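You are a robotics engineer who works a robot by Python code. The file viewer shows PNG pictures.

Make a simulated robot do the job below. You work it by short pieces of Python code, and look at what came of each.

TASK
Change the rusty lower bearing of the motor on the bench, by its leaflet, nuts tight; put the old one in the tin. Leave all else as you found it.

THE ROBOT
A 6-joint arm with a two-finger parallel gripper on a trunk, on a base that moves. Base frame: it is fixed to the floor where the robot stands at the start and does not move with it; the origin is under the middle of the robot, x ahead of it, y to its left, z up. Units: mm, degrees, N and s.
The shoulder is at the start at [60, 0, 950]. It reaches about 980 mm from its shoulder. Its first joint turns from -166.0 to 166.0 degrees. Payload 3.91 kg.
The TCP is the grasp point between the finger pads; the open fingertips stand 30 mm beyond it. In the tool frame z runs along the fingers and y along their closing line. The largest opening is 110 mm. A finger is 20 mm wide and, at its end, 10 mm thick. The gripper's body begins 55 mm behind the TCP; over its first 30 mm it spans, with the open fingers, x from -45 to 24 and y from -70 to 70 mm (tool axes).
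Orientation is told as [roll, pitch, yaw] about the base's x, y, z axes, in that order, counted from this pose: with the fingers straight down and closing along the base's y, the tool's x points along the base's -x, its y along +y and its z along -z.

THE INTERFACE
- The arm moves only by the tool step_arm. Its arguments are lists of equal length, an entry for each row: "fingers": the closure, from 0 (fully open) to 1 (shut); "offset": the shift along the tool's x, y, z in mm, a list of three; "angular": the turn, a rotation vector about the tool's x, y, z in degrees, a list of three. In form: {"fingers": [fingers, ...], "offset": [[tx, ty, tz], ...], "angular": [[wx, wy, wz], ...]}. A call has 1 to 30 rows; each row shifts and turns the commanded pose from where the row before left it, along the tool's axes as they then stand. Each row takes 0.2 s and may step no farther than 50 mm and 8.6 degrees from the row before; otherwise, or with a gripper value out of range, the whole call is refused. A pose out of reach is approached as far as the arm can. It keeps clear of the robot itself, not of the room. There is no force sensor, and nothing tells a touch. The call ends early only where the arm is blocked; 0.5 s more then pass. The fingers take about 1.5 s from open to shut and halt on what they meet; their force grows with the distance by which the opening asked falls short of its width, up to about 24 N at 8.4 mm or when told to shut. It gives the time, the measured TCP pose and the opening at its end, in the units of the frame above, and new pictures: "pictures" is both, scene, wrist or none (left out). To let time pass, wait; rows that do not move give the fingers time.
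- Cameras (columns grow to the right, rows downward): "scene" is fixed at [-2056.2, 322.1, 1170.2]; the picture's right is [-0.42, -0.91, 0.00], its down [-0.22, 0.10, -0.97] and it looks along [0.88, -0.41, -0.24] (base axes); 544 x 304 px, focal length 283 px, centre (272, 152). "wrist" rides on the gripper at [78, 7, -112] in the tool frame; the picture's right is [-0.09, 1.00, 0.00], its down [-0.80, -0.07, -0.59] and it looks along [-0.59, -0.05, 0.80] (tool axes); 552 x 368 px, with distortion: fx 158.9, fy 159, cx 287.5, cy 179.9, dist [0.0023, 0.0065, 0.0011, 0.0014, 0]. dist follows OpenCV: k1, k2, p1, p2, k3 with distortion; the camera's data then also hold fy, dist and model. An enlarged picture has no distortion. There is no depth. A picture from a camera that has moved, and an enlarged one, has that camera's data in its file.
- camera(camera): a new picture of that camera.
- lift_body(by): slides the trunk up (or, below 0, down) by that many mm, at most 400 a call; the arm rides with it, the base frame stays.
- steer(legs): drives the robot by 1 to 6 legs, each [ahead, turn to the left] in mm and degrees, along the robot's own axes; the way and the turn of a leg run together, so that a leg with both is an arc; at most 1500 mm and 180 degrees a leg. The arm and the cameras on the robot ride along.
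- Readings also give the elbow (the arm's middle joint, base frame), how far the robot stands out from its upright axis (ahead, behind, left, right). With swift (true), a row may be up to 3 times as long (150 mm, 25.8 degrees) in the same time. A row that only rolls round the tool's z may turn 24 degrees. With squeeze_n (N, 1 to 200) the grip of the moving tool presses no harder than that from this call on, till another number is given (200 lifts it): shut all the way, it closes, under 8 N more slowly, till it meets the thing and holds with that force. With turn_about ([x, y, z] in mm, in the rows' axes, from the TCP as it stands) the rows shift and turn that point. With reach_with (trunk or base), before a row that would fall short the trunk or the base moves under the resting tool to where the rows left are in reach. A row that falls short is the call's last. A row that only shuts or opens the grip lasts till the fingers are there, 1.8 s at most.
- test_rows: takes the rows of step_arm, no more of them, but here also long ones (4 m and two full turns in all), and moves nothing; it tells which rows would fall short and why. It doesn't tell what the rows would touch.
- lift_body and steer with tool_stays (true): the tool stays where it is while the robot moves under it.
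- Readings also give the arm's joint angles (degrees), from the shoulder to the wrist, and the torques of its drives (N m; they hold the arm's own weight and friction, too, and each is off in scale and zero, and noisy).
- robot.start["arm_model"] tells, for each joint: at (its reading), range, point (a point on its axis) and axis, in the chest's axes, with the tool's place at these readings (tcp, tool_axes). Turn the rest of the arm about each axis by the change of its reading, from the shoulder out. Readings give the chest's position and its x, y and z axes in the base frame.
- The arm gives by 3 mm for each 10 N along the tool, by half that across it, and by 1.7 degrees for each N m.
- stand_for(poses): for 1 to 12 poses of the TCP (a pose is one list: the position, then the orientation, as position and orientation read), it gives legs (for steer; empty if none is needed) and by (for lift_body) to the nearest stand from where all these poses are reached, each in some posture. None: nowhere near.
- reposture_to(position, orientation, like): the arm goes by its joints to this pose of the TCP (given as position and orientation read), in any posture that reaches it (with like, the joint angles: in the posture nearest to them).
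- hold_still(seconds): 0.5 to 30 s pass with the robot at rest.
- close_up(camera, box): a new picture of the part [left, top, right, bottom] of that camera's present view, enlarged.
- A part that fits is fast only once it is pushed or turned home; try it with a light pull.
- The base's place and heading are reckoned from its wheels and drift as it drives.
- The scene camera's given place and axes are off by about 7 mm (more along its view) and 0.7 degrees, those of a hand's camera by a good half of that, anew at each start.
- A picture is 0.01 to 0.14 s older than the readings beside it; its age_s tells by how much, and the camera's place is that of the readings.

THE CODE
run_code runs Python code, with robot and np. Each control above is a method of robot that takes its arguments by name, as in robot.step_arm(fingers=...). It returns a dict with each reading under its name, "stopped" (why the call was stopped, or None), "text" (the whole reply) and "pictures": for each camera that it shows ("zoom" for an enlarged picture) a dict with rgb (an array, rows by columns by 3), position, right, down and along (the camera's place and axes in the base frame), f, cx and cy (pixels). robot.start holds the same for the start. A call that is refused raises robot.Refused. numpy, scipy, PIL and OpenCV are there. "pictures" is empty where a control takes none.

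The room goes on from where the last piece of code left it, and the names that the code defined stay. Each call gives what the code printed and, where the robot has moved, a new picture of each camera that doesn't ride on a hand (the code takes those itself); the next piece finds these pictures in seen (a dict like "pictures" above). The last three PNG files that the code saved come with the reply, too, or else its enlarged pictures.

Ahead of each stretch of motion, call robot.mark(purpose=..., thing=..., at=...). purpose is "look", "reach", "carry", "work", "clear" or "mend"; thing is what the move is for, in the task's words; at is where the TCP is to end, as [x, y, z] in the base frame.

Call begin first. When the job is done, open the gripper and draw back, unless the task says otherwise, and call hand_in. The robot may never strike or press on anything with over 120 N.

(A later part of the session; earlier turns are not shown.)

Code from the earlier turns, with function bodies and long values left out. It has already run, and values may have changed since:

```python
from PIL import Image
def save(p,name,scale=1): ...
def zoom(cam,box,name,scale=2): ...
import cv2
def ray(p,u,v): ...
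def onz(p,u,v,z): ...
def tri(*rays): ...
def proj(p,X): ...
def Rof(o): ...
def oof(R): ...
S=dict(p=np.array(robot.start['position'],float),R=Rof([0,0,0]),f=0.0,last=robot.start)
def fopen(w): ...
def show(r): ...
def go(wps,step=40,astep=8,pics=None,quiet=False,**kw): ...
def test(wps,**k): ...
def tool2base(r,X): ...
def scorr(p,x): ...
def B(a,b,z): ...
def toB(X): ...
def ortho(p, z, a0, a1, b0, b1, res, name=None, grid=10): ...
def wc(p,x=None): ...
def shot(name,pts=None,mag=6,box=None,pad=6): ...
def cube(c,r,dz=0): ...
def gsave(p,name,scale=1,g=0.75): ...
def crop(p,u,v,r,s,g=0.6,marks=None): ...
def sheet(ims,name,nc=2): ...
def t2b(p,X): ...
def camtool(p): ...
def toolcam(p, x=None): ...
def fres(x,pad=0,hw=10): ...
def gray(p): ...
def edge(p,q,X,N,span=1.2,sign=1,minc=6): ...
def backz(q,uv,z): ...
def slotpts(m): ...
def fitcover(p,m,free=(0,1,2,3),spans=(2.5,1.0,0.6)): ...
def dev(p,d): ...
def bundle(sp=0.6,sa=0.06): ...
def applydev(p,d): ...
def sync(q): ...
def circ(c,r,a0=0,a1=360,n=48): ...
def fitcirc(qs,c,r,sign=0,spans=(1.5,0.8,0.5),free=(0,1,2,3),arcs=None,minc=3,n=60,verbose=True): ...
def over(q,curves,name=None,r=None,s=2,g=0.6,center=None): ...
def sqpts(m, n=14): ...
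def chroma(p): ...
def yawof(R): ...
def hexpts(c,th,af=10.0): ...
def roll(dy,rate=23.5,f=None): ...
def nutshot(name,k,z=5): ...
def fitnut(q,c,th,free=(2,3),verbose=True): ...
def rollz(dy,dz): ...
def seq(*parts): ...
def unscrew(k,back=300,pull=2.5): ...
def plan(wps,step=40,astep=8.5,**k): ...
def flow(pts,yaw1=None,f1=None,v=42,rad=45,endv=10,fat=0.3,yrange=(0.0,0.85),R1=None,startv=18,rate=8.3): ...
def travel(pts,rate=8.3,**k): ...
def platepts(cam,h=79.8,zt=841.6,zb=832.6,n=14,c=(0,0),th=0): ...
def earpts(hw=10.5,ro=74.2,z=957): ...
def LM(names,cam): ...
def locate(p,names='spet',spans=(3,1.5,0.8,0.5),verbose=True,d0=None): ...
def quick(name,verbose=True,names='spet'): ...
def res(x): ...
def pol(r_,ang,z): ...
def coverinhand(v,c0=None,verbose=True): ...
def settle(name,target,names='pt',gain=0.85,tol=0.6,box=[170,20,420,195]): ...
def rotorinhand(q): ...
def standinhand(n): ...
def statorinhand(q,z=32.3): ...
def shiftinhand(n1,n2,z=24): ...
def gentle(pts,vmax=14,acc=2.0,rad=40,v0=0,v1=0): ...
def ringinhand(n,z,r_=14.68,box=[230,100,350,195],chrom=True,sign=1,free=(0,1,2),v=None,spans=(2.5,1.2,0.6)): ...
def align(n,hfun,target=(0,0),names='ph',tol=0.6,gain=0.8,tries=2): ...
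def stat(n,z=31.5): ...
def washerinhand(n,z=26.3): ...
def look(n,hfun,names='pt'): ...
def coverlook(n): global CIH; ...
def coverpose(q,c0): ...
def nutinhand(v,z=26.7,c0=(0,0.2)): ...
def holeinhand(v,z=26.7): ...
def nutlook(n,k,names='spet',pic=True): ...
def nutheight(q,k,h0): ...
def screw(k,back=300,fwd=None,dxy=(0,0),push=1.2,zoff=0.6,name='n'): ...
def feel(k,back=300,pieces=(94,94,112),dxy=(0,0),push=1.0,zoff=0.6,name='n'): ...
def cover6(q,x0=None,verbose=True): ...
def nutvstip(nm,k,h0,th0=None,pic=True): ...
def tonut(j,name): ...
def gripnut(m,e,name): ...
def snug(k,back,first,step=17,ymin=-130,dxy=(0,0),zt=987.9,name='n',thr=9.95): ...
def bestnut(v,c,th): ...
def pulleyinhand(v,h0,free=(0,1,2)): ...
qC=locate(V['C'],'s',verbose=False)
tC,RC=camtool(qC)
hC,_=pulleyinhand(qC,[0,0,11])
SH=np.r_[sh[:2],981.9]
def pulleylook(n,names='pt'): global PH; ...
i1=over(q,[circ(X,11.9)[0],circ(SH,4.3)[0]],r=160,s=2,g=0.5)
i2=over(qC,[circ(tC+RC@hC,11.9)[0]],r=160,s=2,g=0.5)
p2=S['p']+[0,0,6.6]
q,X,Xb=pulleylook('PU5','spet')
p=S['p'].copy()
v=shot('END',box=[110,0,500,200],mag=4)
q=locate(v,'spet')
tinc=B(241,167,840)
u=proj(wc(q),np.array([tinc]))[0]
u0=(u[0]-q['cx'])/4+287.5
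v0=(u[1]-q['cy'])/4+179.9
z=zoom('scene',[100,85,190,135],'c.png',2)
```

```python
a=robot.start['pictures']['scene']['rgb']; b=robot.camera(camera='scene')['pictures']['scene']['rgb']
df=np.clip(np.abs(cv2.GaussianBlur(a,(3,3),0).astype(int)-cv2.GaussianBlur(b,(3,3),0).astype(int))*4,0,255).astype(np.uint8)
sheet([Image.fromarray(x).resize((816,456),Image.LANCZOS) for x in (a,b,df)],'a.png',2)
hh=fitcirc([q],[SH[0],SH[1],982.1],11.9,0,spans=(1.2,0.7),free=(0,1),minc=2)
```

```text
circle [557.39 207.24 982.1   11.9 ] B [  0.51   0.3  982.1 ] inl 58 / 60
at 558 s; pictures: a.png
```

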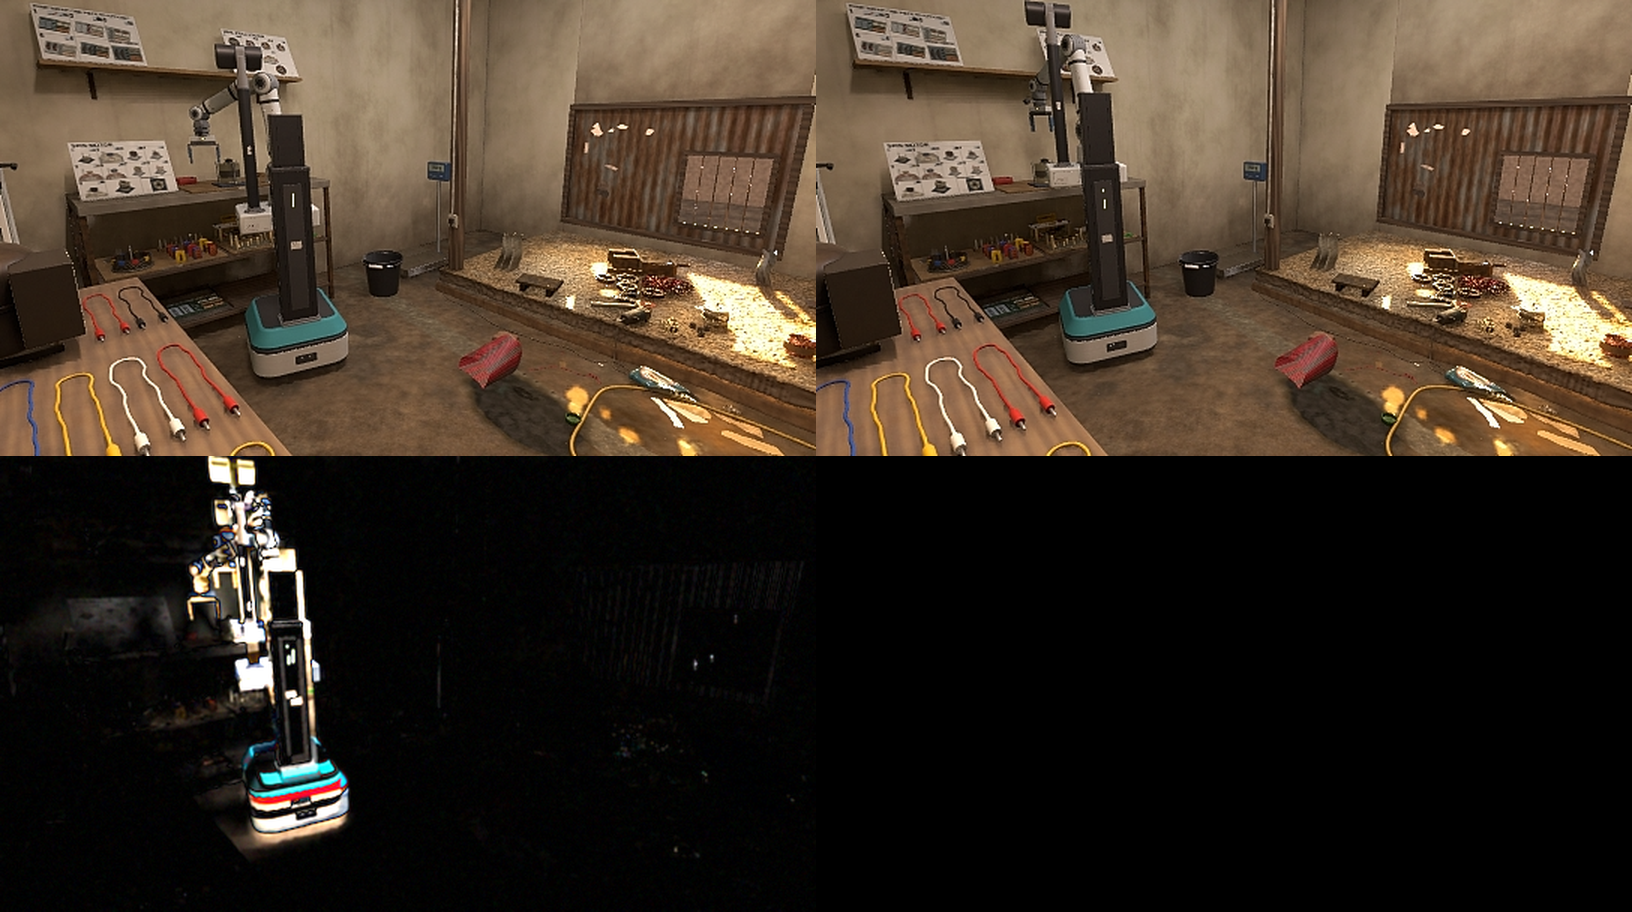

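Request:
hand_in()

```text
Handed in.
```

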